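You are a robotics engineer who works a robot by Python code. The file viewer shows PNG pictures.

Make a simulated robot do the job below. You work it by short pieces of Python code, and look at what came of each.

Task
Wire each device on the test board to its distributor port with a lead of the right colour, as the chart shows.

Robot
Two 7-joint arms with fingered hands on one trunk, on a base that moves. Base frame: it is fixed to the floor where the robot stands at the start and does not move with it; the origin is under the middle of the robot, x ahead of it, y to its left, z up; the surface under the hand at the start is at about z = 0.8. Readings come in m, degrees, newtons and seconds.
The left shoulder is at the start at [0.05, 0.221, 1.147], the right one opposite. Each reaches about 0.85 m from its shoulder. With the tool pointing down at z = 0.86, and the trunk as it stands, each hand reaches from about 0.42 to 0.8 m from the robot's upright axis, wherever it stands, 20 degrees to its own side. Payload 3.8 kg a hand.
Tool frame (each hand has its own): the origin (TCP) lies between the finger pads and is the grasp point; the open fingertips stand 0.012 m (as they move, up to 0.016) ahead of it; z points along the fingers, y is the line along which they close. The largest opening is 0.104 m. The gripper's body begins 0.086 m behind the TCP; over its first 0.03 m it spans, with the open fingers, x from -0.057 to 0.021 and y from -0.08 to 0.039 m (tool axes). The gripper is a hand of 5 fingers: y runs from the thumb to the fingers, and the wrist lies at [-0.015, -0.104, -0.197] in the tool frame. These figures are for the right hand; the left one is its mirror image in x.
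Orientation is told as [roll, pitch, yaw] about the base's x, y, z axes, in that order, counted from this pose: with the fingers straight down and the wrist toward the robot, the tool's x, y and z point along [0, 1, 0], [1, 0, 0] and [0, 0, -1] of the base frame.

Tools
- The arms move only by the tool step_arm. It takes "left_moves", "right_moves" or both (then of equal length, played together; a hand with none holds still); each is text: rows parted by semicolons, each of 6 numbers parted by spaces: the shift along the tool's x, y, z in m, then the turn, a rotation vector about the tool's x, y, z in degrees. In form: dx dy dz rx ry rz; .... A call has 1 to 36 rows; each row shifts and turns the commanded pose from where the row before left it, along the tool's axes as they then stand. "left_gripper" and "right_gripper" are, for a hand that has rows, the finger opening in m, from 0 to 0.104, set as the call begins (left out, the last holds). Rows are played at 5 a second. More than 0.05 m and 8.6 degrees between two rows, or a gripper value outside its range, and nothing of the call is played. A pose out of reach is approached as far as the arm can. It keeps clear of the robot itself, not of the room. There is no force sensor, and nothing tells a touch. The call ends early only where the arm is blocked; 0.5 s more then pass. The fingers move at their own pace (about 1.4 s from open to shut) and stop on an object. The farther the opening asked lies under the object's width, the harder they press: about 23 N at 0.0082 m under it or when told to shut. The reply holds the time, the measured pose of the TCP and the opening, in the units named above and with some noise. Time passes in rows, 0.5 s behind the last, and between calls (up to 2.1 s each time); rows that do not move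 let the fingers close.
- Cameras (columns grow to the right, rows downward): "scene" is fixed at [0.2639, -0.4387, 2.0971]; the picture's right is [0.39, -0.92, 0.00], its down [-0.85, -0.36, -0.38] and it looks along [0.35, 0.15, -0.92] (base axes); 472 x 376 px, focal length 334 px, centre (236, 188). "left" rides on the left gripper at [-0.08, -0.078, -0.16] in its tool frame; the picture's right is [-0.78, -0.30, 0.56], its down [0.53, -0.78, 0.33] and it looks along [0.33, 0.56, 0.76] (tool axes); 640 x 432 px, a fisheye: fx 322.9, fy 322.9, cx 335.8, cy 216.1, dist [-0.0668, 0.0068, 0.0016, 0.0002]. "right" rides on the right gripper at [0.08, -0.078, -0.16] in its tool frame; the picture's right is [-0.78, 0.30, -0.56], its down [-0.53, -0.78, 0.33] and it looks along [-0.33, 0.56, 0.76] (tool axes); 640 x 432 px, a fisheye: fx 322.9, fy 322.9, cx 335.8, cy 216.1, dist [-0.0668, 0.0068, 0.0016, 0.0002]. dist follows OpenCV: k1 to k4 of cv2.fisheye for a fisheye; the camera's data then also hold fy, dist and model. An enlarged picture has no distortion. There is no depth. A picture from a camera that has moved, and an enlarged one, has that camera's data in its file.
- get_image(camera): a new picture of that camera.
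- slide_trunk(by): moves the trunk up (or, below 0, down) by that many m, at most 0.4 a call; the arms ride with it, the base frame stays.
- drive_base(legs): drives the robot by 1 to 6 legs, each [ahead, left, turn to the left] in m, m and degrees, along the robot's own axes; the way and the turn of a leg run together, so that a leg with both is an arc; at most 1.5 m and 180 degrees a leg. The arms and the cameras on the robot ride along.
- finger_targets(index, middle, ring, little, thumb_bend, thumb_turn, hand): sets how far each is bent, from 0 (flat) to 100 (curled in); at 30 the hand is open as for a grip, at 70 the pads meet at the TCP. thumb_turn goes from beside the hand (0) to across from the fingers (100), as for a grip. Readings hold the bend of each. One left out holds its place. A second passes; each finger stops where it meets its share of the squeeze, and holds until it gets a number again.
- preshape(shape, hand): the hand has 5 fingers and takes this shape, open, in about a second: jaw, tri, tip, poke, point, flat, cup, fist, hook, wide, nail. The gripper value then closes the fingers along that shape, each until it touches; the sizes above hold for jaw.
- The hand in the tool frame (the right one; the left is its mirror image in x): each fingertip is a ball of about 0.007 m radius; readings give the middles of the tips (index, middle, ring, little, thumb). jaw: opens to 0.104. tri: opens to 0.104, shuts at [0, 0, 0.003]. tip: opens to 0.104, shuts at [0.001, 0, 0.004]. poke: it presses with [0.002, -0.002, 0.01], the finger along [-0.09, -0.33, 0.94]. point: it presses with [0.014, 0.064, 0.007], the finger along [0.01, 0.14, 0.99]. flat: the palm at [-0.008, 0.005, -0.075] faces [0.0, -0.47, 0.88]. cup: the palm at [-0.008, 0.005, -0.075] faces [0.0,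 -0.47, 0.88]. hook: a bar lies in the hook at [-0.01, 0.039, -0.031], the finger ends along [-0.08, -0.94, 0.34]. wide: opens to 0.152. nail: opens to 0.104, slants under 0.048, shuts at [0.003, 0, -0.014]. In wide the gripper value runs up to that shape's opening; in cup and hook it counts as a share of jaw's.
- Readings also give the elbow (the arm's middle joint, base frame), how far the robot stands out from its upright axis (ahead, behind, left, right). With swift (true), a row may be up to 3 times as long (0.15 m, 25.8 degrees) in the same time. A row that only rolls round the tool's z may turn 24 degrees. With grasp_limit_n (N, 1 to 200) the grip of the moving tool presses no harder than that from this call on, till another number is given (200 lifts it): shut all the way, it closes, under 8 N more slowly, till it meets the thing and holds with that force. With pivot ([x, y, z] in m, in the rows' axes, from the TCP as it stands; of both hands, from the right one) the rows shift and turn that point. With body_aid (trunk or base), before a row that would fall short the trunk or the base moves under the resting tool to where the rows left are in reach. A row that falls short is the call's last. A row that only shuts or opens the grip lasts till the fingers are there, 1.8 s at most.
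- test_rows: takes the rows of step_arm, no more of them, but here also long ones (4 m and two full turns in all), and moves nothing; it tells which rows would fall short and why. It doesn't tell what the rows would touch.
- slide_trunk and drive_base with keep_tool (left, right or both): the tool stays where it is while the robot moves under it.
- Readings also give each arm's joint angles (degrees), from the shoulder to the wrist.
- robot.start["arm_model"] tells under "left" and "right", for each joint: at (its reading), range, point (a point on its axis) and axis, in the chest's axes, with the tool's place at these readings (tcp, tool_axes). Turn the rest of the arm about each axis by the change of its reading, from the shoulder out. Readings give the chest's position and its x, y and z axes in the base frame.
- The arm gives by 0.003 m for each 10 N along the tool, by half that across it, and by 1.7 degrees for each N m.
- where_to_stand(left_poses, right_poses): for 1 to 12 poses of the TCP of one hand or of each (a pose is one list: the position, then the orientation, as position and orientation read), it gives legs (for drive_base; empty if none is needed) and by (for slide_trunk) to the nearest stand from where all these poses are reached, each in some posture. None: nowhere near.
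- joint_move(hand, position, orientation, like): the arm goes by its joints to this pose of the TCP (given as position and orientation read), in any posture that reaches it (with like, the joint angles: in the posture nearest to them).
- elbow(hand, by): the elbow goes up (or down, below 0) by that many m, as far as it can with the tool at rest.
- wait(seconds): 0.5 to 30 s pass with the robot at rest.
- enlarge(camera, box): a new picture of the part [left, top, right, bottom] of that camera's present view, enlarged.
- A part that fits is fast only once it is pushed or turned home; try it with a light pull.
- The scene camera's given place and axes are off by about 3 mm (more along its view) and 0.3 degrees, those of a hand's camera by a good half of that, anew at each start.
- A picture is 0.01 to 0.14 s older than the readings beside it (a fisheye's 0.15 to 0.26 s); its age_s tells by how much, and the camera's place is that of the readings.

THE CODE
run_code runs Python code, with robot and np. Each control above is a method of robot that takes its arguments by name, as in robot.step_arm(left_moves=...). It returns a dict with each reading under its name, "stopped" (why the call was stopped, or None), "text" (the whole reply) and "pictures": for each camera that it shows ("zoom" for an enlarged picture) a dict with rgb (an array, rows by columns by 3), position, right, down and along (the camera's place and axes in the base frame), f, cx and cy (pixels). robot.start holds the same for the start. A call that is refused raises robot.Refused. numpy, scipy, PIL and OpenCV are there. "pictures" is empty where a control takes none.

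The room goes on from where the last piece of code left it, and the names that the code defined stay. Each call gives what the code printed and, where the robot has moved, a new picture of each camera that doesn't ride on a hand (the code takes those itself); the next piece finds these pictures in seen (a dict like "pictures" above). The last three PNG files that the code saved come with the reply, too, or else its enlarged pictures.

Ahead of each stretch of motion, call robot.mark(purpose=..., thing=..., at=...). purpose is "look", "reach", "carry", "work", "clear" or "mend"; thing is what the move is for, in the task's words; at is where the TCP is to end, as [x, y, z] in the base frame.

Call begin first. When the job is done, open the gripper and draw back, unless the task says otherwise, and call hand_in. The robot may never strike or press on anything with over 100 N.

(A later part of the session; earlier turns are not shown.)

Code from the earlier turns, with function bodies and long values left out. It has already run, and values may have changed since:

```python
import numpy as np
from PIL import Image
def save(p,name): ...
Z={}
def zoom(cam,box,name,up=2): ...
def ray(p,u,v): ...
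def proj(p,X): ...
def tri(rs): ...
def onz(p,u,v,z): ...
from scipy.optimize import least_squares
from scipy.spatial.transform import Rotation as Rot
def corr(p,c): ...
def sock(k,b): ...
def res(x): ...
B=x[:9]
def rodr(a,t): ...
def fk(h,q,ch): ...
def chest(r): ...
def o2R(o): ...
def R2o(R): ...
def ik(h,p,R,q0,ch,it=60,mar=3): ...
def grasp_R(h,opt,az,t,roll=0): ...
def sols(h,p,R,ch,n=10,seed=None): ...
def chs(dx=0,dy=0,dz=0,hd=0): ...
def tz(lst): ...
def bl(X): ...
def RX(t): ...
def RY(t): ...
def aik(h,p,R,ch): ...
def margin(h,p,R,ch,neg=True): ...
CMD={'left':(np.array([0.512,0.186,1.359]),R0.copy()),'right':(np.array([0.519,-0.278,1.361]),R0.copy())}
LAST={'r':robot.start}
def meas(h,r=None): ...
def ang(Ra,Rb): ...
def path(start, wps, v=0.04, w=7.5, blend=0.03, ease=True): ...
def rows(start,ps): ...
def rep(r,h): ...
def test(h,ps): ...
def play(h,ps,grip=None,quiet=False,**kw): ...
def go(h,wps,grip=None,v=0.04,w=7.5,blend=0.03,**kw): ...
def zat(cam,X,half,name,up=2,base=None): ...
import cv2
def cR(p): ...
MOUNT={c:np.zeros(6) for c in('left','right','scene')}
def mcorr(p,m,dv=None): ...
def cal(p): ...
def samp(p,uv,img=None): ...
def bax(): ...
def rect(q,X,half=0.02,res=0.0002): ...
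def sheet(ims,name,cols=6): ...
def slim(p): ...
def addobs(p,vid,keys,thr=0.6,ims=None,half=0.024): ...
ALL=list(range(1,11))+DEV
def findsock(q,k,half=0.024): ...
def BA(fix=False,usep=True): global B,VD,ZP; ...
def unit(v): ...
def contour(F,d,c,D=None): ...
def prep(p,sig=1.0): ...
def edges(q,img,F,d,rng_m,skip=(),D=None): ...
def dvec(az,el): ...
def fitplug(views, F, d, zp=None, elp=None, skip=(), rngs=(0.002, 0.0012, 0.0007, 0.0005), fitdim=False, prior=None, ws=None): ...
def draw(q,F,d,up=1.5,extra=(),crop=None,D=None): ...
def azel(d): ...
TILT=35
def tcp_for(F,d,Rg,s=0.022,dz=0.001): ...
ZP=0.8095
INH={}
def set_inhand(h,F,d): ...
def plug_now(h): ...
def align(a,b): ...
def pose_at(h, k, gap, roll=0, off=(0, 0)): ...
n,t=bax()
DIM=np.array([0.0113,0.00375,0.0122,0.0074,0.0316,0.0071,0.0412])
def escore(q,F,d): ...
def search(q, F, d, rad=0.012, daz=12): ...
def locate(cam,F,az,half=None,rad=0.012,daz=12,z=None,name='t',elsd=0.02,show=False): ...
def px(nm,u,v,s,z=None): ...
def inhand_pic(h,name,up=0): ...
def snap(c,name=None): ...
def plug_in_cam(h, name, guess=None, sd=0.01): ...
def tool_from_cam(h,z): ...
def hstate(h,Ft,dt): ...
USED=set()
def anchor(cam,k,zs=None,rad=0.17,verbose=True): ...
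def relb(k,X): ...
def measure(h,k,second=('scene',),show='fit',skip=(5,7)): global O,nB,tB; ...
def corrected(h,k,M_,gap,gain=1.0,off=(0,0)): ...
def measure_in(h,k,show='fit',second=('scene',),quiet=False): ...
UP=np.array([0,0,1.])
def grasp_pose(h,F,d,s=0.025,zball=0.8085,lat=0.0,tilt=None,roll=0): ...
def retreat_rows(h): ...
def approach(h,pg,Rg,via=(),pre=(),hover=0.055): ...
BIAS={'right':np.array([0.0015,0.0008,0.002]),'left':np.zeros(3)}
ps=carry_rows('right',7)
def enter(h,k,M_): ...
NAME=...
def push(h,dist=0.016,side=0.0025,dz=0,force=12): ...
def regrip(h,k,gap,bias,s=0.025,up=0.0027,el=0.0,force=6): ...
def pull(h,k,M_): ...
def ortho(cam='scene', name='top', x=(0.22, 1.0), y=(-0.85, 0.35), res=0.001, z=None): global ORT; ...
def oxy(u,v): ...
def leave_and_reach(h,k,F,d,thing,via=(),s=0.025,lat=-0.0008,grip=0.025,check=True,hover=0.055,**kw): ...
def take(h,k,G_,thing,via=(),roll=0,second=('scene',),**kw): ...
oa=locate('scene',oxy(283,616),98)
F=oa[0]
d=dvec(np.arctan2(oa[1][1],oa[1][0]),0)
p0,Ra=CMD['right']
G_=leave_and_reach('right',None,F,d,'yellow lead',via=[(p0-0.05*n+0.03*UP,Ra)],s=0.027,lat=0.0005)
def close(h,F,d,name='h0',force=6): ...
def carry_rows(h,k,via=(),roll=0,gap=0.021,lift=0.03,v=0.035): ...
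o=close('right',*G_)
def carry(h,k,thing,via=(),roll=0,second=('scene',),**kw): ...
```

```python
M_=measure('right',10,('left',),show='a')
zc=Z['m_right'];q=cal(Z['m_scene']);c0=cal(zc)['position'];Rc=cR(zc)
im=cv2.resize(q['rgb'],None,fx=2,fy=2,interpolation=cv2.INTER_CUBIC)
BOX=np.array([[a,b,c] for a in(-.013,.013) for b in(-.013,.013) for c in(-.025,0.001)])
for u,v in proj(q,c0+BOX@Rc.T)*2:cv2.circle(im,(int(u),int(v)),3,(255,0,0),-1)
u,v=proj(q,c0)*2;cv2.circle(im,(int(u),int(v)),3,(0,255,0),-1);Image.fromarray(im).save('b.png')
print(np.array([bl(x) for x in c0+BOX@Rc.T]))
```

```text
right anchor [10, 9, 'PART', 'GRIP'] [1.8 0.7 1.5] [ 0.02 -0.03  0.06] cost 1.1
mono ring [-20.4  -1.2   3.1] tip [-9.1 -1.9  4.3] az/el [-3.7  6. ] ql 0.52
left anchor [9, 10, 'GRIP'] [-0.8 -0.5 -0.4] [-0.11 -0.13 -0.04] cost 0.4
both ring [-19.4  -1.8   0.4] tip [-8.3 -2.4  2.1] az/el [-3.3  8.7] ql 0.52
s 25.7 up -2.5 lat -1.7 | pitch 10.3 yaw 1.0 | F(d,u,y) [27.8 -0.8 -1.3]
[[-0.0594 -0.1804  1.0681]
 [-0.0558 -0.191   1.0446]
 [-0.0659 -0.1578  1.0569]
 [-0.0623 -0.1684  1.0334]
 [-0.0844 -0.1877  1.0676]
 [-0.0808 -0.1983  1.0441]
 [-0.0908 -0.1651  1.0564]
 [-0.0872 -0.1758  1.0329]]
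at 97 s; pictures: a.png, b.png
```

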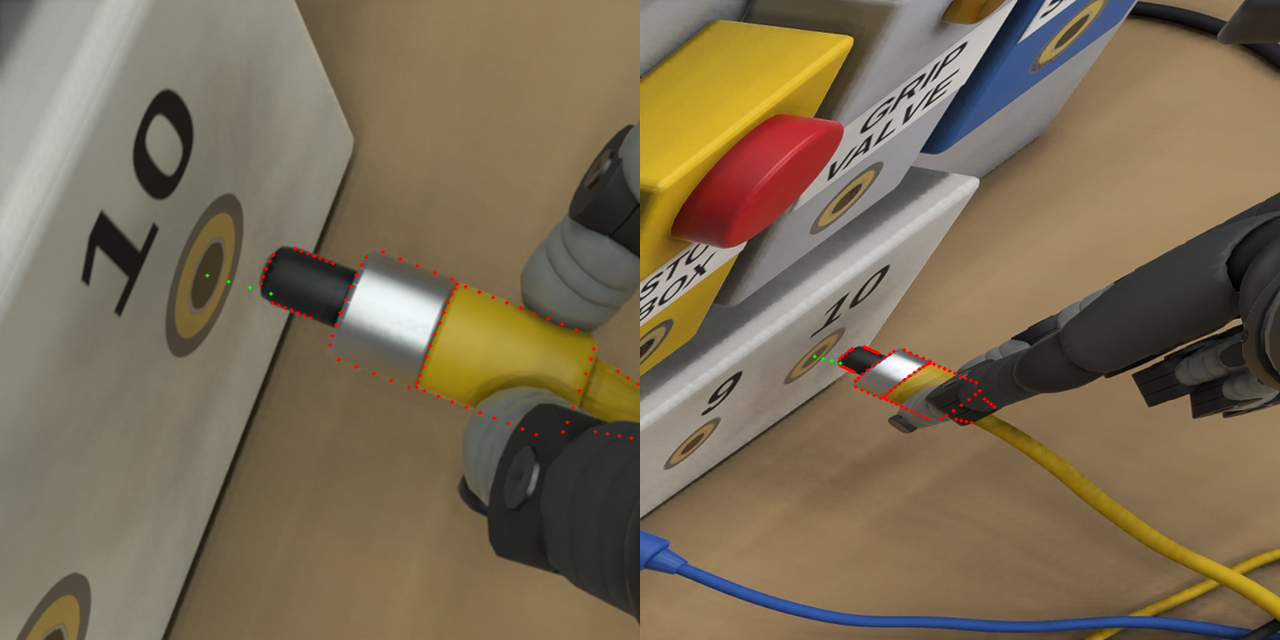

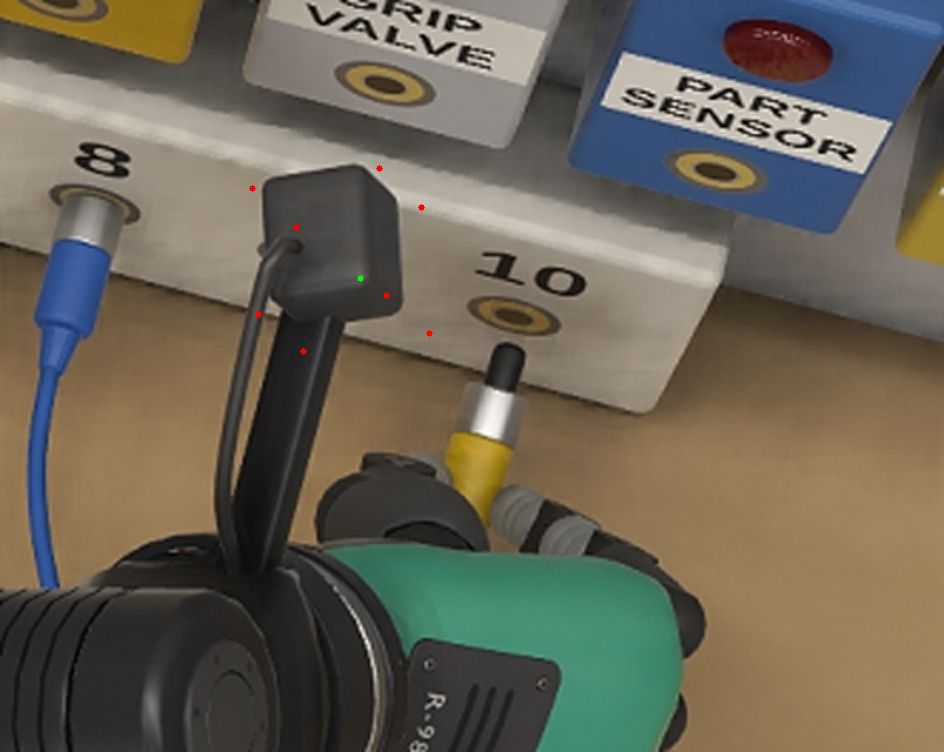

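```python
def enter(h,k,M_,gain=0.8,depth=0.011):
    n,t=bax();p1,R1_=corrected(h,k,M_,0.0150,gain);big=ang(R1_,CMD[h][1])>3
    robot.mark(purpose='work',thing='plug into '+('port %d'%k if k in range(1,11) else NAME[k]),at=(p1+0.015*n).tolist())
    ps=[(p1-0.002*n,R1_)]*(2 if big else 1)+[(p1+a*n,R1_) for a in(0.001,0.004,0.0075,depth)]
    return play(h,ps)
r=enter('right',10,M_,0.6);M_=measure_in('right',10,show='a',second=('left',))
```

```text
right t 98.5 pos [ 0.7106 -0.4623  0.8531] err mm [-0.5  0.4  0.3] rot [-0.1 -0.   0.2] open 0.0077 q [72.6, 43.1, -59.8, 52.2, 38.0, -64.3, 106.7] 
right anchor [] [0. 0. 0.] [0. 0. 0.] cost 0.0
ring [-8.9  0.3 -1.6] az/el [-0.4 10.3] ql 0.11 s 23.6 up -2.9 lat -0.5 | pitch 16.7 yaw -1.0 | F(d,u,y) [25.5  1.1 -0.9] | tool-cmd [-0.6  1.  -0.6]
at 102 s; pictures: scene, a.png
```

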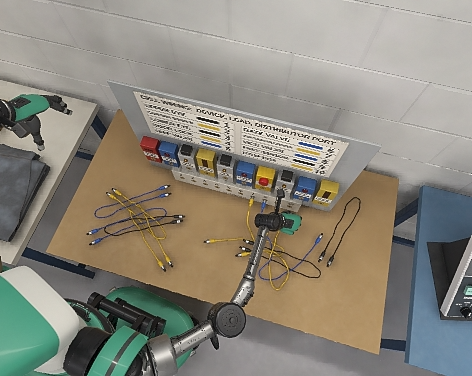

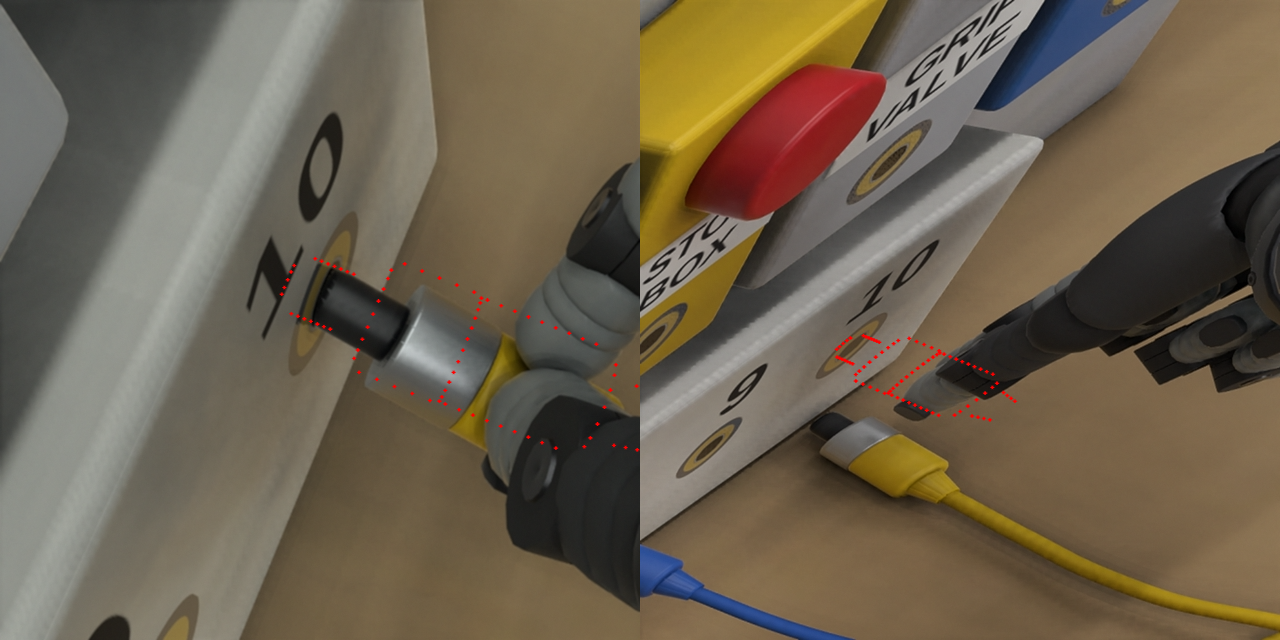

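```python
q=cal(Z['m_left']);F0=onz(q,(838-640),435,ZP);F0b=onz(q,(945-640),495,ZP);az0=np.degrees(np.arctan2(*(F0-F0b)[[1,0]]));print(F0,az0)
oa=locate('left',F0,az0);ob=locate('scene',F0,az0);oc=locate('right',F0,az0);sheet([oa[3],ob[3],oc[3]],'fit',3);print(bl(oa[0]),bl(ob[0]))
ortho(x=(0.3,0.8),y=(-0.75,-0.15),res=0.0006)
```

```text
[ 0.7364 -0.4597  0.8095] -6.244722326450072
left F [ 0.734  -0.4604  0.8097] [-7.3  0.6] ql 0.82
scene F [ 0.7356 -0.4622  0.8095] [-15.5  -1.5] ql 0.31
right F [ 0.7293 -0.4628  0.8096] [-7.5 -1.1] ql 0.55
[-0.0107 -0.2277  0.8097] [-0.0093 -0.2297  0.8095]
at 109 s; pictures: fit.png, top.png
```

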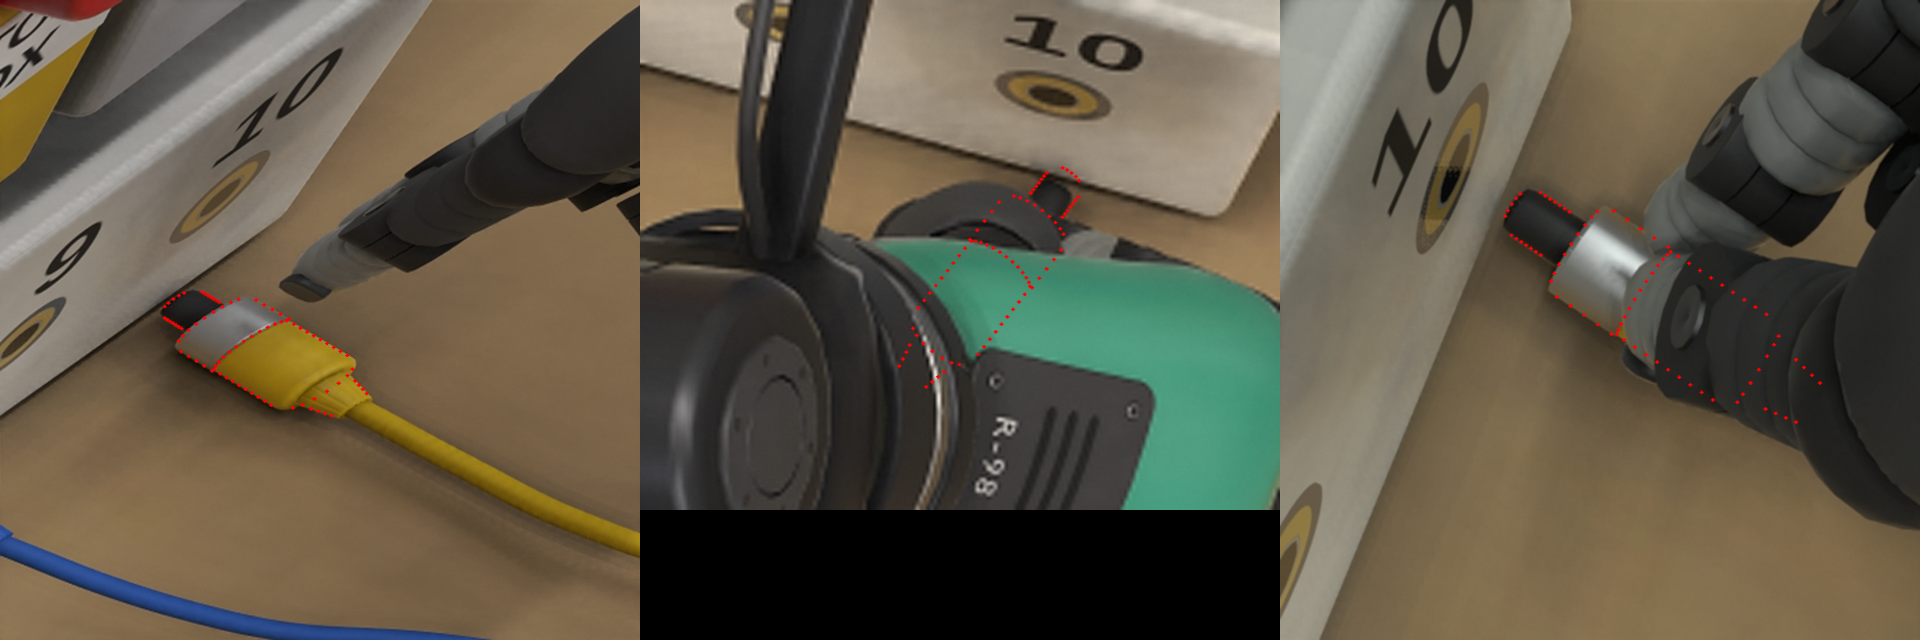

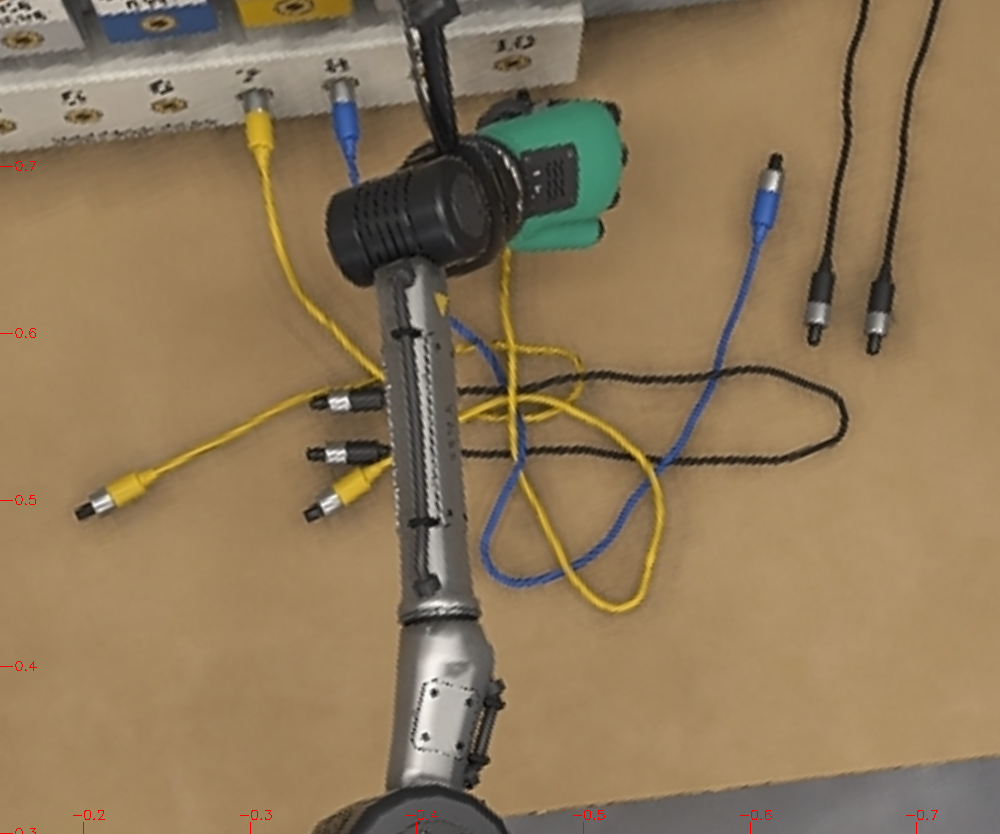

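```python
base=snap('right','r')[0];print(bl(cal(base)['position']),base['age_s'])
for k in[10,9,'GRIP','PART']:
    try:
        z=zat('right',sock(k,B),60,'t',0,base);q_=cal(z);Y,sc,im=findsock(q_,k,0.035);print(k,sc,None if Y is None else (bl(Y)-bl(sock(k,B)))*1e3, proj(cal(base),Y)-proj(cal(base),sock(k,B)))
    except Exception as e:print(k,e)
dv=anchor('right',10)
q=mcorr(Z['t'],MOUNT['right'],dv)
oc=locate('right',F0,az0);print(tri([(o[4]['position'],unit(o[0]-o[4]['position'])) for o in(oa,oc)]))
```

```text
[-0.0417 -0.1813  1.0408] 0.241
10 0.8401336 [  0.      -1.9516 -14.2164] [3.6372 3.4624]
9 0.94019365 [  0.       0.1407 -14.0385] [4.6042 1.4239]
GRIP 0.9173595 [ 0.     -0.1816 -6.1516] [9.867  4.2373]
PART 0.92479974 [-0.     -4.7246 -6.2958] [7.218  4.1953]
right anchor [] [0. 0. 0.] [0. 0. 0.] cost 0.0
right F [ 0.7293 -0.4628  0.8096] [-7.3 -1.2] ql 0.63
(array([ 0.7317, -0.4618,  0.8093]), [np.float64(0.0026274661411998293), np.float64(0.002627466141199883)])
at 110 s; pictures: r.png
```

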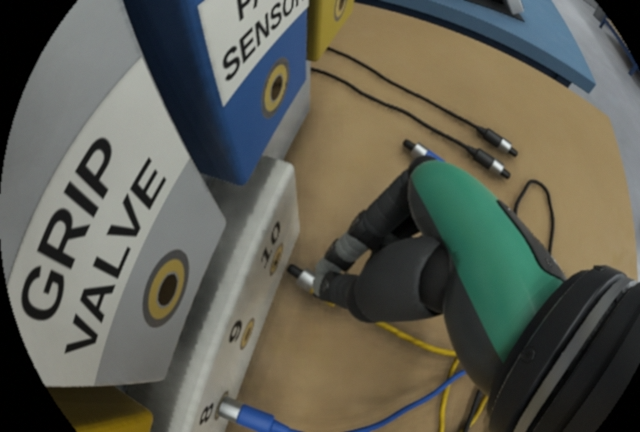

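```python
def anchor(cam,k,zs=None,rad=0.17,verbose=True):
    base=snap(cam)[0];qb=cal(base);zs=list(zs or []);H,W=base['rgb'].shape[:2];o=qb['position']
    ks=[kk for kk in sorted(ALL,key=lambda a:np.linalg.norm(sock(a,B)-sock(k,B))) if kk not in USED and np.linalg.norm(sock(kk,B)-sock(k,B))<rad]
    def inside(q,X):
        h_,w_=q['rgb'].shape[:2]
        if (X-q['position'])@q['along']<0.02:return -1
        u,v=proj(q,X);return min(u,v,w_-u,h_-v)
    if cam!='scene':
        for kk in ks:
            X=sock(kk,B);u,v=proj(qb,X)
            if max([inside(cal(z),X) for z in zs]+[-1])<70 and 45<u<W-45 and 30<v<H-30 and np.hypot(u-336,v-216)<300:zs.append(zat(cam,X,55,'t',0,base))
    near=cam!='scene' and np.linalg.norm(o-sock(k,B))<0.3
    sp,sr=(0.0002,1e-3) if cam=='scene' else (0.002,0.005);x=np.zeros(6)
    for half,thr in([(0.03,0.83),(0.013,0.93)] if near else [(0.015,0.9)]):
        ob=[]
        for kk in ks:
            qs=[mcorr(z,MOUNT[cam],x) for z in zs];m=[inside(q,sock(kk,B)) for q in qs]
            if not m or max(m)<20:continue
            q=qs[int(np.argmax(m))];Y,sc,_=findsock(q,kk,half)
            if Y is not None and sc>thr:ob.append((kk,Rot.from_rotvec(-x[3:]).apply(unit(Y-q['position'])),sc))
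        def f(x):
            R=Rot.from_rotvec(x[3:]).as_matrix();r=[np.cross(sock(kk,B)-o-x[:3],R@dd)/(0.00008 if kk==k else 0.00015) for kk,dd,sc in ob]
            return np.concatenate(r+[x[:3]/sp,x[3:]/sr])
        s=least_squares(f,x,x_scale=1e-3,loss='soft_l1');x=s.x
    if verbose or len(ob)<2:print(cam,'anchor',[o_[0] for o_ in ob],np.round(s.x[:3]*1e3,1),np.round(np.degrees(s.x[3:]),2),'cost %.1f'%s.cost)
    return x
dv=anchor('right',10)
F=np.array([0.7325,-0.4615,ZP]);d=dvec(np.radians(-7.4),0)
robot.mark(purpose='mend',thing='yellow lead',at=(F-0.028*d).tolist())
G_=leave_and_reach('right',None,F,d,'yellow lead',s=0.029,lat=0.0005,hover=0.03)
```

```text
right anchor [9, 'PART', 'GRIP'] [2.3 0.5 1.5] [ 0.02 -0.06  0.03] cost 0.8
7 every row is in reach
right t 112.0 pos [ 0.7004 -0.4569  0.8113] err mm [-1.3  1.1 -0.1] rot [ 0.4 -0.1  0.2] open 0.0231 q [68.3, 38.5, -66.5, 53.8, 19.2, -69.8, 135.7] 
open: s 26.0 up 1.4 lat 1.2 | pitch -1.3 yaw 1.0 | F(d,u,y) [28.  -2.   1.6] ql 0.80
at 112 s; pictures: scene, g.png
```

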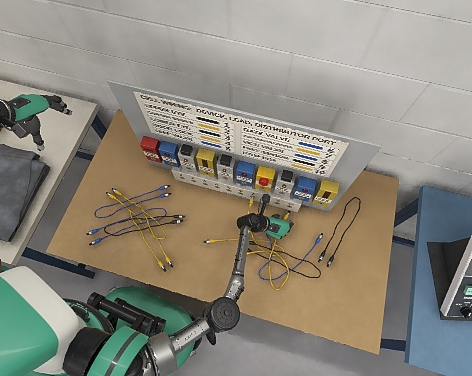

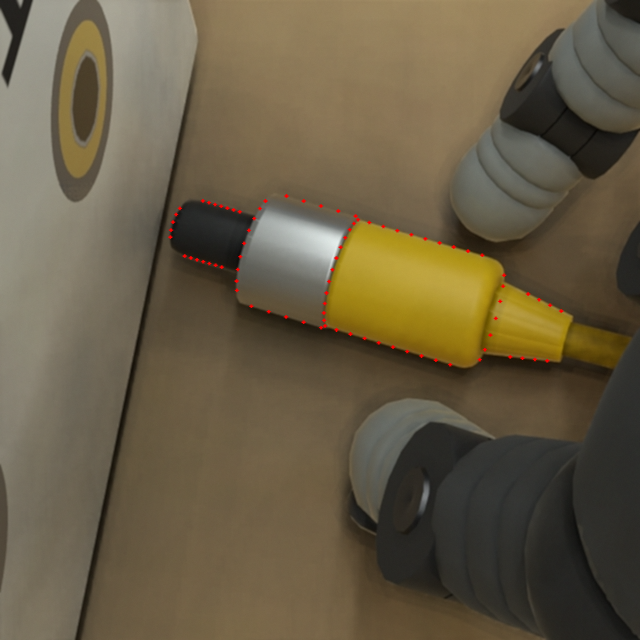

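```python
def close(h,F,d,name='h0',force=10,back=0.0):
    p0,Ra=CMD[h]
    r=play(h,[(p0,Ra),(p0+0.0005*UP,Ra),(p0+0.001*UP,Ra)],grip=0.0,grasp_limit_n=force,quiet=True);p,R=meas(h);INH[h]=(R.T@(F-p),R.T@d);print(r[h+'_opening'],r[h+'_fingertips'][0],r[h+'_fingertips'][4])
    r=play(h,[(p0+a*(UP-back*d),Ra) for a in(0.004,0.010,0.018)])
    o=plug_in_cam(h,name);INH[h]=o[:2];print(hstate(h,*o[:2]),'ql %.2f'%o[2],r[h+'_fingertips'][0],r[h+'_fingertips'][4]);sheet([o[3]],'g');return o
o=close('right',*G_,back=0.5)
if LAST['r']['right_opening']>0.004:
    pe,Re=pose_at('right',10,0.021,8);pe=pe-BIAS['right'];robot.mark(purpose='carry',thing='yellow lead to port 10',at=pe.tolist())
    ps=path(CMD['right'],[(pe-0.004*n-0.006*UP,Re),(pe,Re)],v=0.015,w=6,blend=0.01);r=play('right',ps+[ps[-1]]*2)
    M_=measure('right',10,('left',))
```

```text
0.0093 [0.0009, 0.0111, 0.0042] [-0.0002, -0.0128, 0.003]
right t 114.4 pos [ 0.6924 -0.4549  0.8296] err mm [-0.4  1.8  0. ] rot [0.4 0.  0.3] open 0.0101 q [68.1, 41.6, -65.5, 60.0, 19.7, -73.4, 135.5] 
s 27.4 up -1.3 lat -0.7 | pitch -1.3 yaw -1.3 | F(d,u,y) [29.3 -4.8 -1.3] ql 0.61 [0.0009, 0.0111, 0.0042] [-0.0002, -0.0128, 0.003]
right t 115.6 pos [ 0.6927 -0.4641  0.8543] err mm [-0.1  0.5  0.1] rot [ 0.1 -0.1  0.3] open 0.0104 q [66.1, 51.3, -60.3, 67.0, 32.4, -61.6, 121.4] 
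right anchor [10, 9, 'PART', 'GRIP'] [1.2 2.4 0.1] [-0.01  0.02  0.03] cost 0.7
mono ring [-19.7  -0.8   0.1] tip [-8.5 -1.5  0.5] az/el [-3.5  2. ] ql 0.55
left anchor [10, 9, 'GRIP'] [-0.6 -0.1 -0.9] [-0.14  0.07 -0.03] cost 0.4
both ring [-19.9  -0.7   0.6] tip [-8.7 -1.3  1. ] az/el [-3.   2.4] ql 0.54
s 27.5 up -0.1 lat -0.7 | pitch 1.4 yaw 1.7 | F(d,u,y) [29.5 -2.2  0.2]
at 116 s; pictures: scene, g.png, fit.png
```

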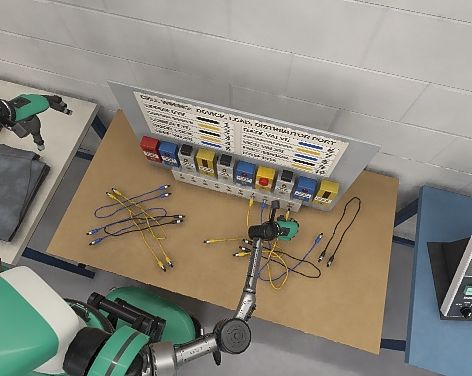

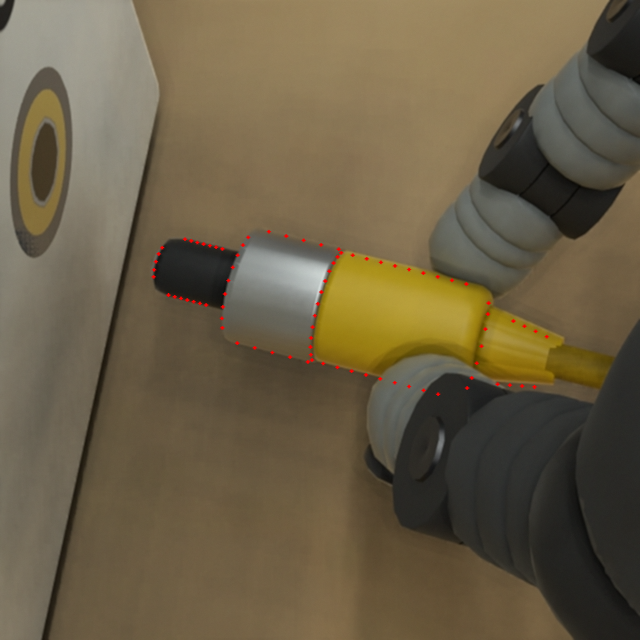

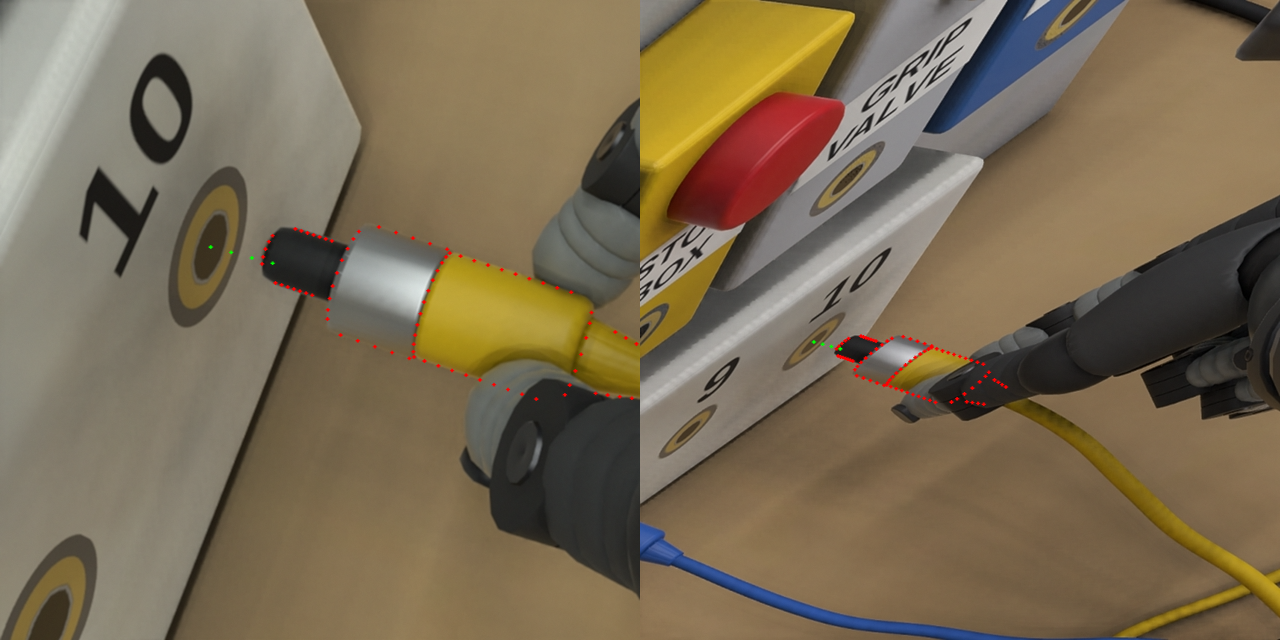

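```python
r=enter('right',10,M_,0.7,0.011);M_=measure_in('right',10,show='a',second=('left',))
```

```text
right t 117.2 pos [ 0.709  -0.4613  0.8553] err mm [0.3 1.5 0.9] rot [ 0.1 -0.2  0.2] open 0.0034 q [69.5, 47.5, -62.0, 59.9, 34.8, -59.9, 116.0] 
right anchor [9, 'PART', 'GRIP'] [2.  2.3 0.4] [ 0.05 -0.02  0.1 ] cost 1.0
ring [-0.6 -0.4 -0.1] az/el [ 1.5 -1.5] ql 0.25 s 30.8 up 0.5 lat 1.7 | pitch -1.2 yaw -0.4 | F(d,u,y) [32.8 -3.   1.4] | tool-cmd [2.6 2.2 1.2]
at 117 s; pictures: scene, a.png
```

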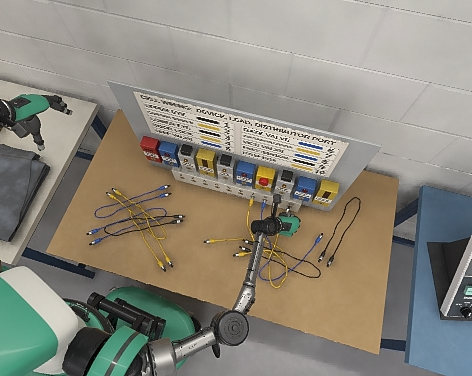

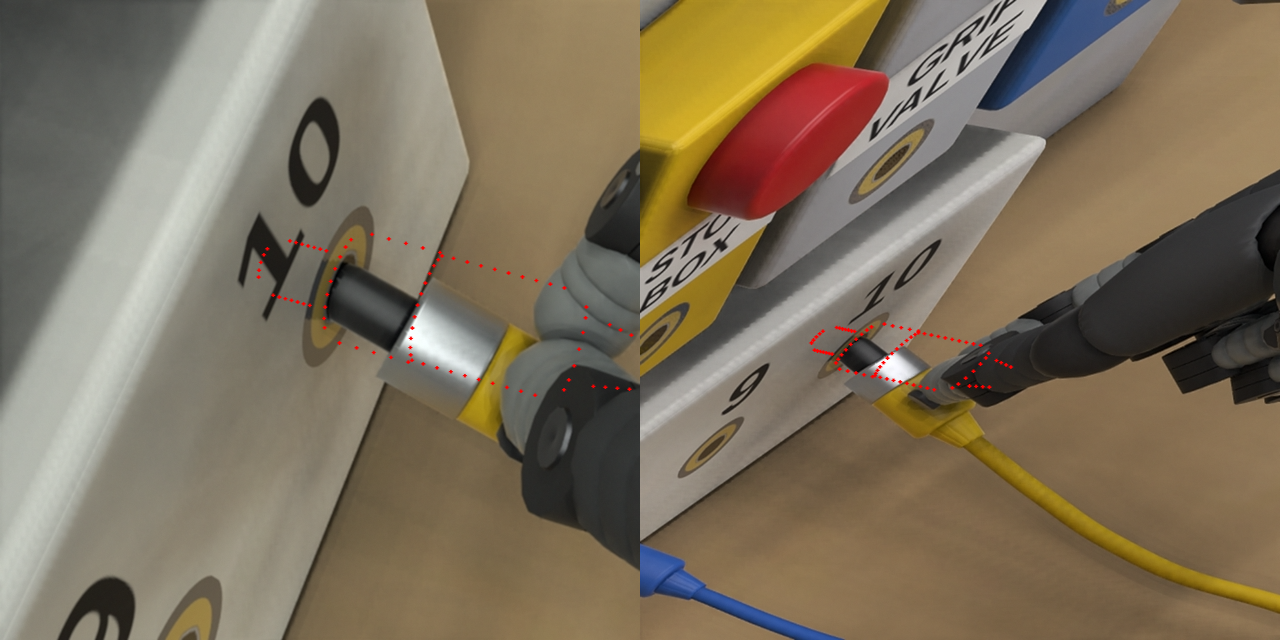

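```python
k=10;X=sock(10,B)
z=zat('right',X-0.015*n,45,'m_right',0);q1=mcorr(z,MOUNT['right'],anchor('right',10,[z]))
z2=zat('left',X-0.015*n,12,'m_left',0);q2=mcorr(z2,MOUNT['left'],anchor('left',10,[Z['m_left'],zat('left',X,25,'t',0)]))
best=None
for el in(15,22,30):
  for az_ in(-8,0,8):
    d0=dvec(B[2]+np.radians(az_),np.radians(el));o_=fitplug([q1,q2],X-0.0105*d0,d0,skip=(1,6,7),rngs=(0.003,0.002,0.001,0.0006))
    if best is None or o_[2]>best[2]:best=o_
F_,d_,ql=best;print(relb(10,F_),relb(10,F_+DIM[0]*d_),azel(d_),ql)
sheet([draw(q1,F_,d_,1.4,extra=[X]),draw(q2,F_,d_,1.4,extra=[X])],'fit',2);print(LAST['r']['right_fingertips'])
```

```text
right anchor [9, 'PART', 'GRIP'] [2.  2.3 0.4] [ 0.05 -0.02  0.1 ] cost 1.0
left anchor ['PART', 'GRIP', 'RECV', 'STOP'] [-0.6 -0.2 -0. ] [-0.12  0.12  0.04] cost 0.3
[-8.9661  1.6821 -3.3511] [ 1.7178  0.1204 -0.0185] [-1.3 17.2] 0.5535714285714286
[[0.0026, 0.0062, 0.003], [-0.008, -0.0034, -0.0541], [-0.025, -0.0056, -0.0621], [-0.0358, -0.0064, -0.067], [0.0014, -0.0083, 0.0019]]
at 117 s; pictures: fit.png
```

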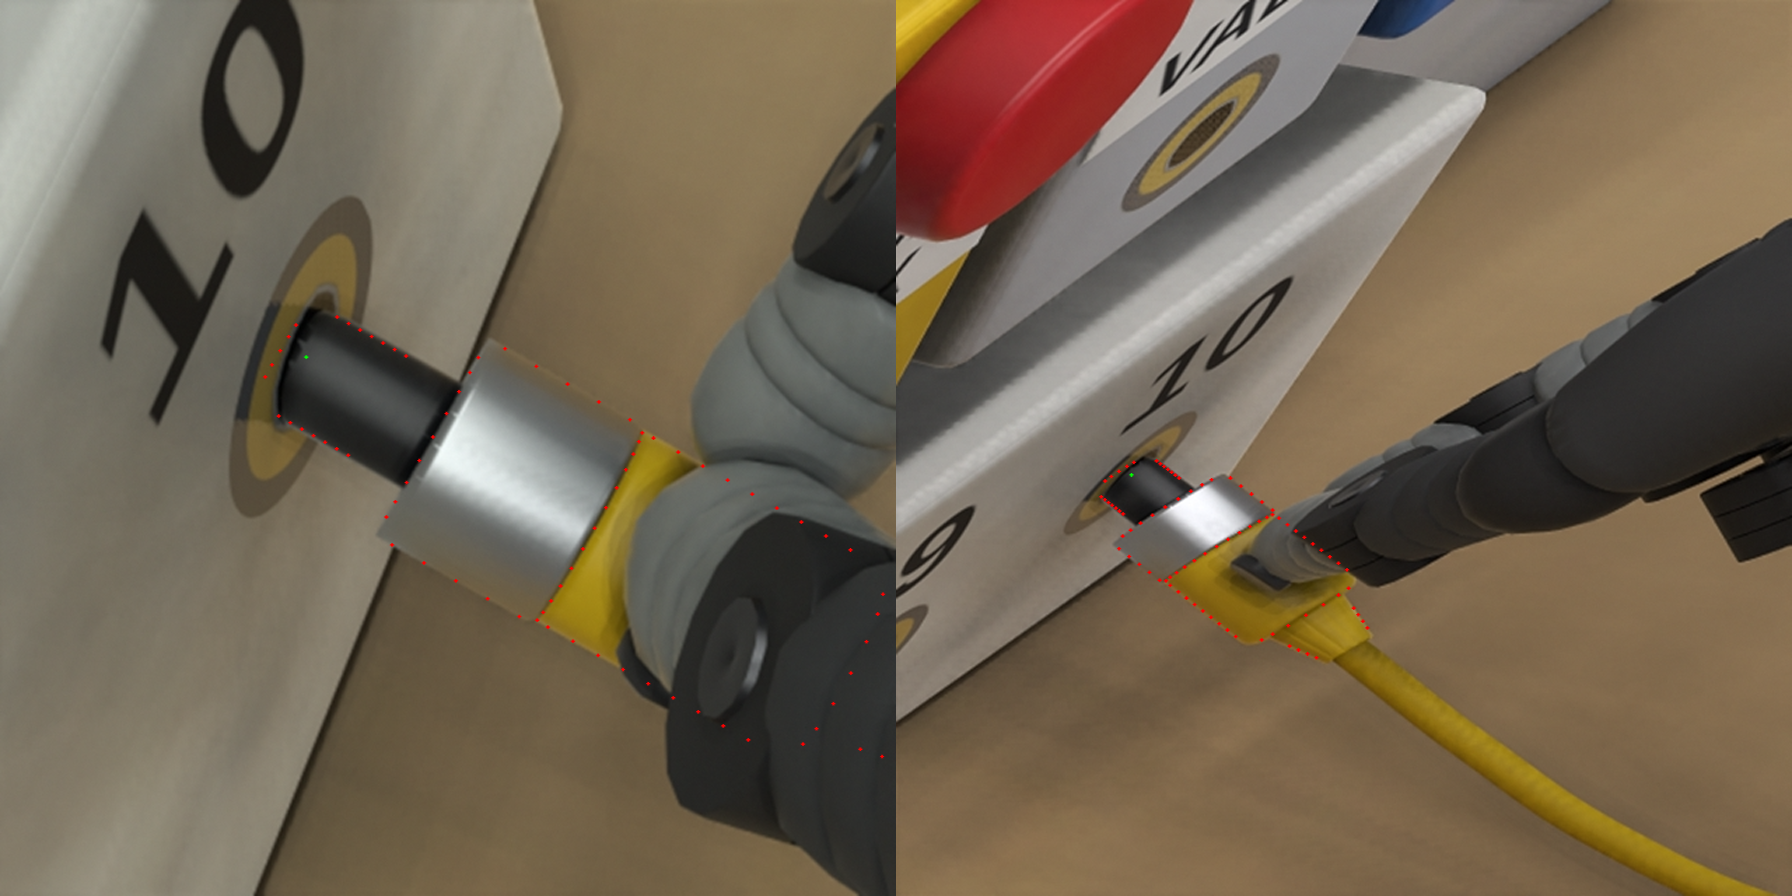

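```python
p1,R1_=CMD['right'];robot.mark(purpose='mend',thing='yellow plug at port 10',at=(p1-0.008*n).tolist())
r=play('right',[(p1+0.001*UP,R1_),(p1-0.002*n+0.001*UP,R1_),(p1-0.005*n,R1_),(p1-0.005*n,R1_),(p1-0.005*n,R1_)],grip=0.025,grasp_limit_n=6)
z=zat('right',X-0.015*n-0.02*UP,60,'m_right',0);z2=zat('left',X-0.015*n-0.02*UP,14,'m_left',0);sheet([z['rgb'],z2['rgb']],'fit',2)
```

```text
right t 118.4 pos [ 0.7045 -0.4636  0.8545] err mm [ 0.7 -0.1  0.1] rot [ 0.1 -0.2  0.2] open 0.0245 q [68.9, 48.5, -61.9, 61.4, 34.8, -60.2, 116.5]
at 118 s; pictures: scene, fit.png
```

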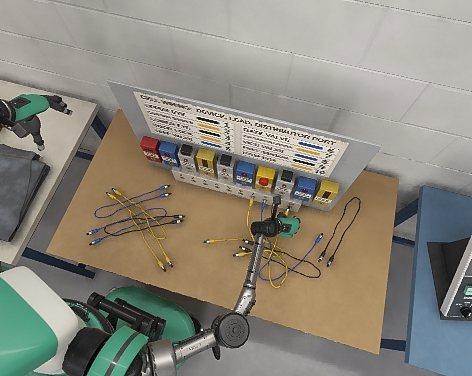

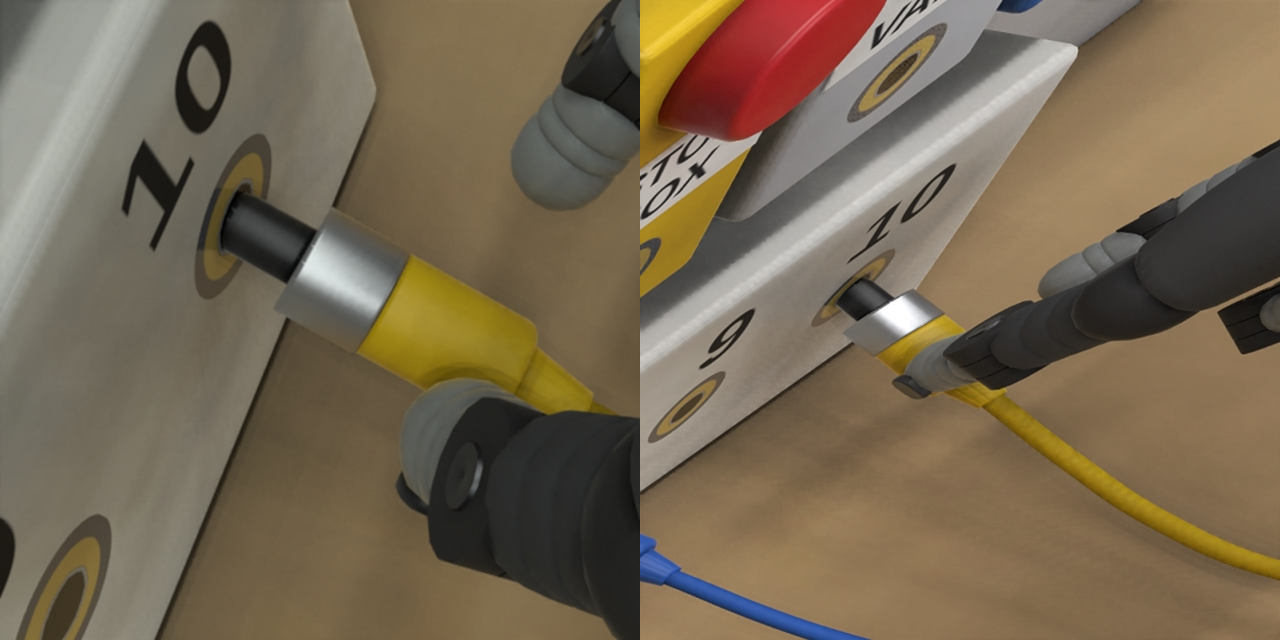

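```python
def hang(h,k,second=('left',),els=(0,8,16,24),gaps=(0.0045,0.007,0.0095),show='fit'):
    n,t=bax();X=sock(k,B);z=zat(h,X-0.017*n,55,'m_'+h,0);dv=anchor(h,k,[z],verbose=False);V=[mcorr(z,MOUNT[h],dv)]
    p,R=tool_from_cam(h,z);Rd=Rot.from_rotvec(dv[3:]).as_matrix();p=z['position']+dv[:3]+Rd@(p-z['position']);R=Rd@R
    for c in second: V.append(view2(c,k,X-0.015*n))
    def pri(F_,d_):
        H=F_+d_*((X-F_)@n/(d_@n));return np.r_[(H-X)@t/0.0005,(H[2]-X[2])/0.0005]
    best=None
    for g in gaps:
      for el in els:
        for a in((-7,0,7) if el>10 else (0,)):
            d0=dvec(B[2]+np.radians(a),np.radians(el));o_=fitplug(V,X-g*d0,d0,skip=(1,7) if g>0.006 else (0,1,7),rngs=(0.002,0.001,0.0006),prior=pri)
            if best is None or o_[2]>best[2]:best=o_
    F_,d_,ql=best
    print('ring',np.round(relb(k,F_),1),'az/el',np.round(azel(d_)-[np.degrees(B[2]),0],1),'ql %.2f'%ql,hstate(h,R.T@(F_-p),R.T@d_),'| tool-cmd',np.round(relb(k,p)-relb(k,CMD[h][0]),1))
    sheet([draw(v,F_,d_,640/v['rgb'].shape[0]) for v in V],show,2);return F_,d_,(p,R)
def view2(c,k,C):
    base=snap(c)[0];hf=22 if c=='scene' else max(12,np.abs(proj(base,C+[0.04,0.04,0])-proj(base,C)).max())
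    z2=zat(c,C,hf,'m_'+c,0,base);return mcorr(z2,MOUNT[c],anchor(c,k,[z2],verbose=False))
M_=hang('right',10,els=(15,22),gaps=(0.0095,))
```

```text
ring [-9.1  1.6 -3.6] az/el [-7.8 18. ] ql 0.60 s 23.9 up -12.4 lat -3.2 | pitch 19.3 yaw 5.5 | F(d,u,y) [29.2 -7.3 -0.9] | tool-cmd [2.9 1.2 1.6]
at 118 s; pictures: fit.png
```

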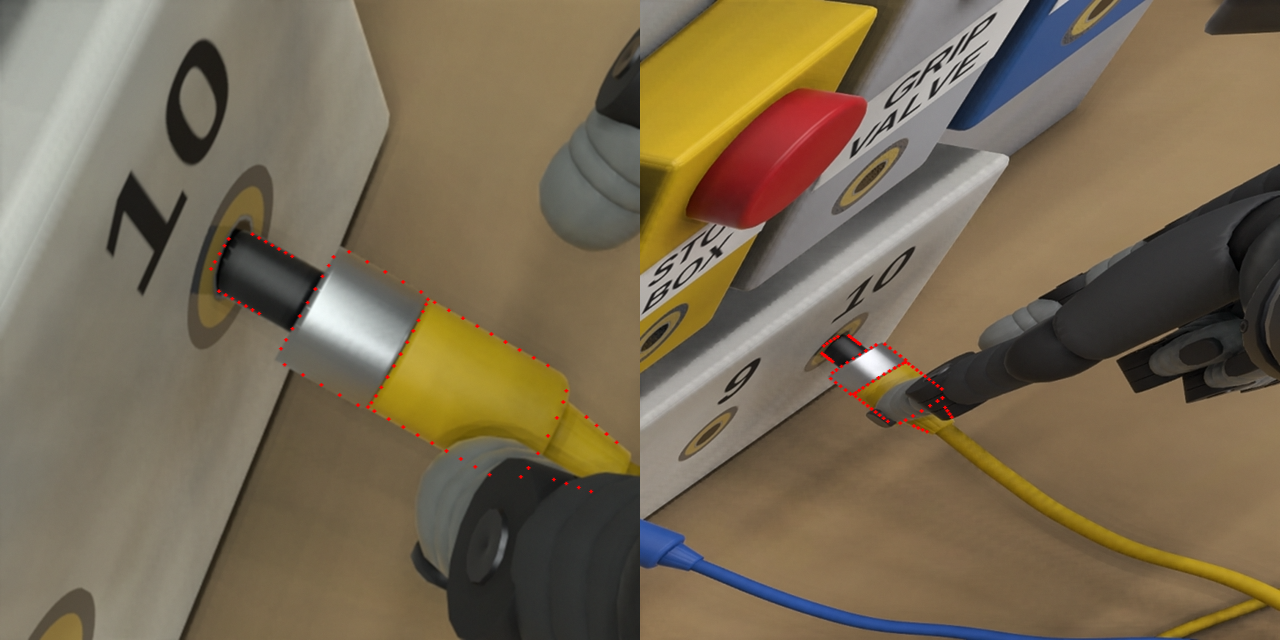

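```python
def regrip2(h,k,M_,s=0.023,up=0.0025,roll=0,match=1.0,force=6,grip=None):
    F_,d_,(pt,Rt)=M_;n,t=bax();sg=1 if h=='right' else -1
    Rc=Rot.from_rotvec(match*Rot.from_matrix(align(n,d_)).as_rotvec()).as_matrix();Rl=grasp_R(h,'B',np.degrees(B[2]),TILT,sg*roll);Rn=Rc@Rl
    u=Rn@np.array([sg*np.sin(np.radians(TILT)),0,-np.cos(np.radians(TILT))]);G=F_-s*d_-up*u;bias=pt-CMD[h][0];c=np.array([0,-0.001,0.0035])
    pn=G-Rn@c-bias;ps=path(CMD[h],[(pn,Rn)],v=0.005,w=5,ease=False);play(h,ps+[ps[-1]],grip=grip,quiet=True)
    play(h,[(pn,Rn)],grip=0.0,grasp_limit_n=force)
    H=F_+d_*((sock(k,B)-F_)@n/(d_@n));Rb=align(d_,n);G2=H+Rb@(G-H)+0.001*n;R2=Rc.T@Rn;INH[h]=(Rn.T@(F_-(pn+bias)),Rn.T@d_)
    pl=G2-R2@c-bias
    if np.degrees(np.arccos(d_@n))>2: ps=path(CMD[h],[(pl,R2)],v=0.003,w=4,ease=False);play(h,ps+[ps[-1]]*2)
regrip2('right',10,M_,roll=8)
M_=hang('right',10,els=(0,6),gaps=(0.007,0.0095))
```

```text
right t 121.3 pos [ 0.7081 -0.4589  0.8397] err mm [-0.4 -0.6  0.1] rot [-0.1  0.3  0.2] open 0.0119 q [58.8, 50.1, -59.7, 68.8, 14.3, -52.6, 147.9] 
right t 122.9 pos [ 0.7082 -0.4645  0.8497] err mm [-0.1 -1.7 -0.6] rot [0.3 0.1 0.3] open 0.0104 q [69.1, 47.4, -62.4, 59.7, 34.3, -59.4, 117.2] 
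ring [-9.7 -0.7 -1.1] az/el [2.4 3.4] ql 0.58 s 22.8 up 2.1 lat 0.7 | pitch 3.1 yaw -2.5 | F(d,u,y) [24.6  0.5 -0.3] | tool-cmd [2.2 0.8 0.3]
at 123 s; pictures: scene, fit.png
```

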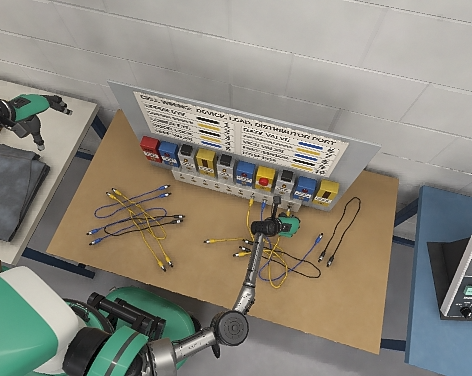

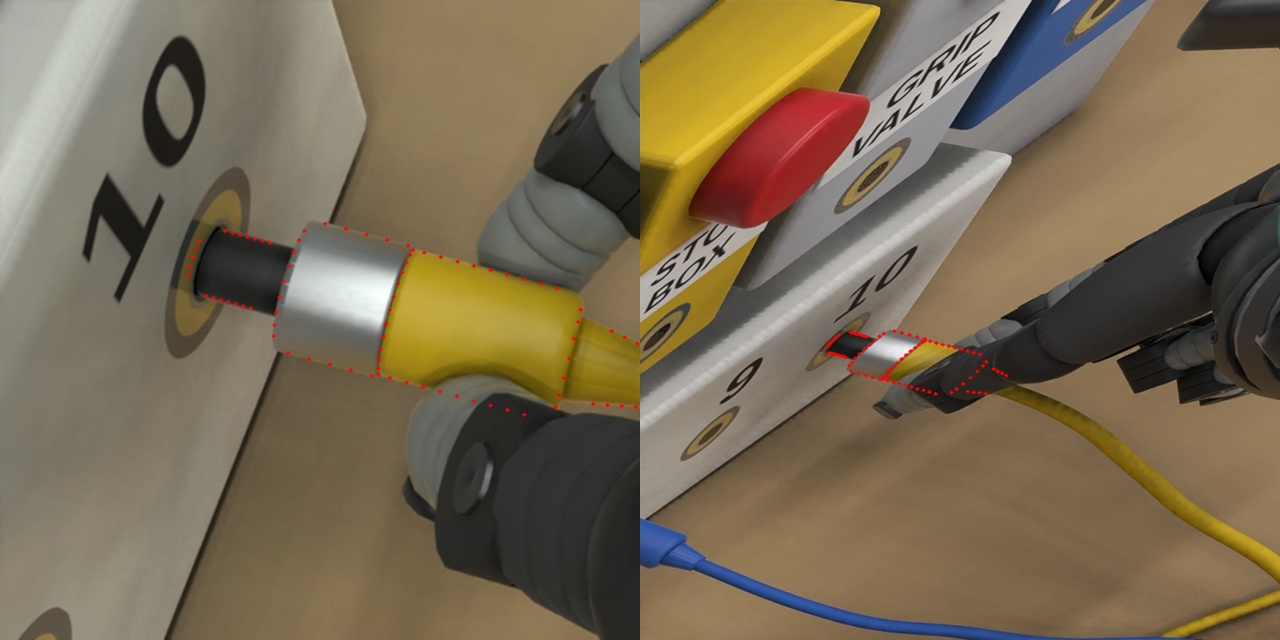

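```python
def onaxis(h,k,M_,adv,dzb=0.0):
    F_,d_,(pt,Rt)=M_;n,t=bax();c=pt+Rt@np.array([0,0,0.0035]);G=F_+d_*((c-F_)@d_);e=relb(k,G)*1e-3;p1,R1_=CMD[h];p2=p1-e[1]*t-(e[2]-dzb)*UP
    return [(p2+0.3*adv*n,R1_),(p2+adv*n,R1_)]
robot.mark(purpose='work',thing='yellow plug into port 10',at=(sock(10,B)-0.023*n).tolist())
r=play('right',onaxis('right',10,M_,0.0045)+[],quiet=True);M_=hang('right',10,els=(0,),gaps=(0.005,0.007,0.009),show='a')
if relb(10,M_[0])[0]>-8.3:
    r=push('right',0.0165,0.003,0.0,20);print(r['right_fingertips']);M_=measure_in('right',10,show='b',second=('left',))
```

```text
ring [-8.9 -0.2 -0.3] az/el [1.  1.5] ql 0.57 s 22.3 up 1.9 lat 0.9 | pitch 1.4 yaw -1.0 | F(d,u,y) [24.3 -0.4  0.6] | tool-cmd [-1.2  0.5 -0.3]
at 124 s; pictures: scene, a.png
```

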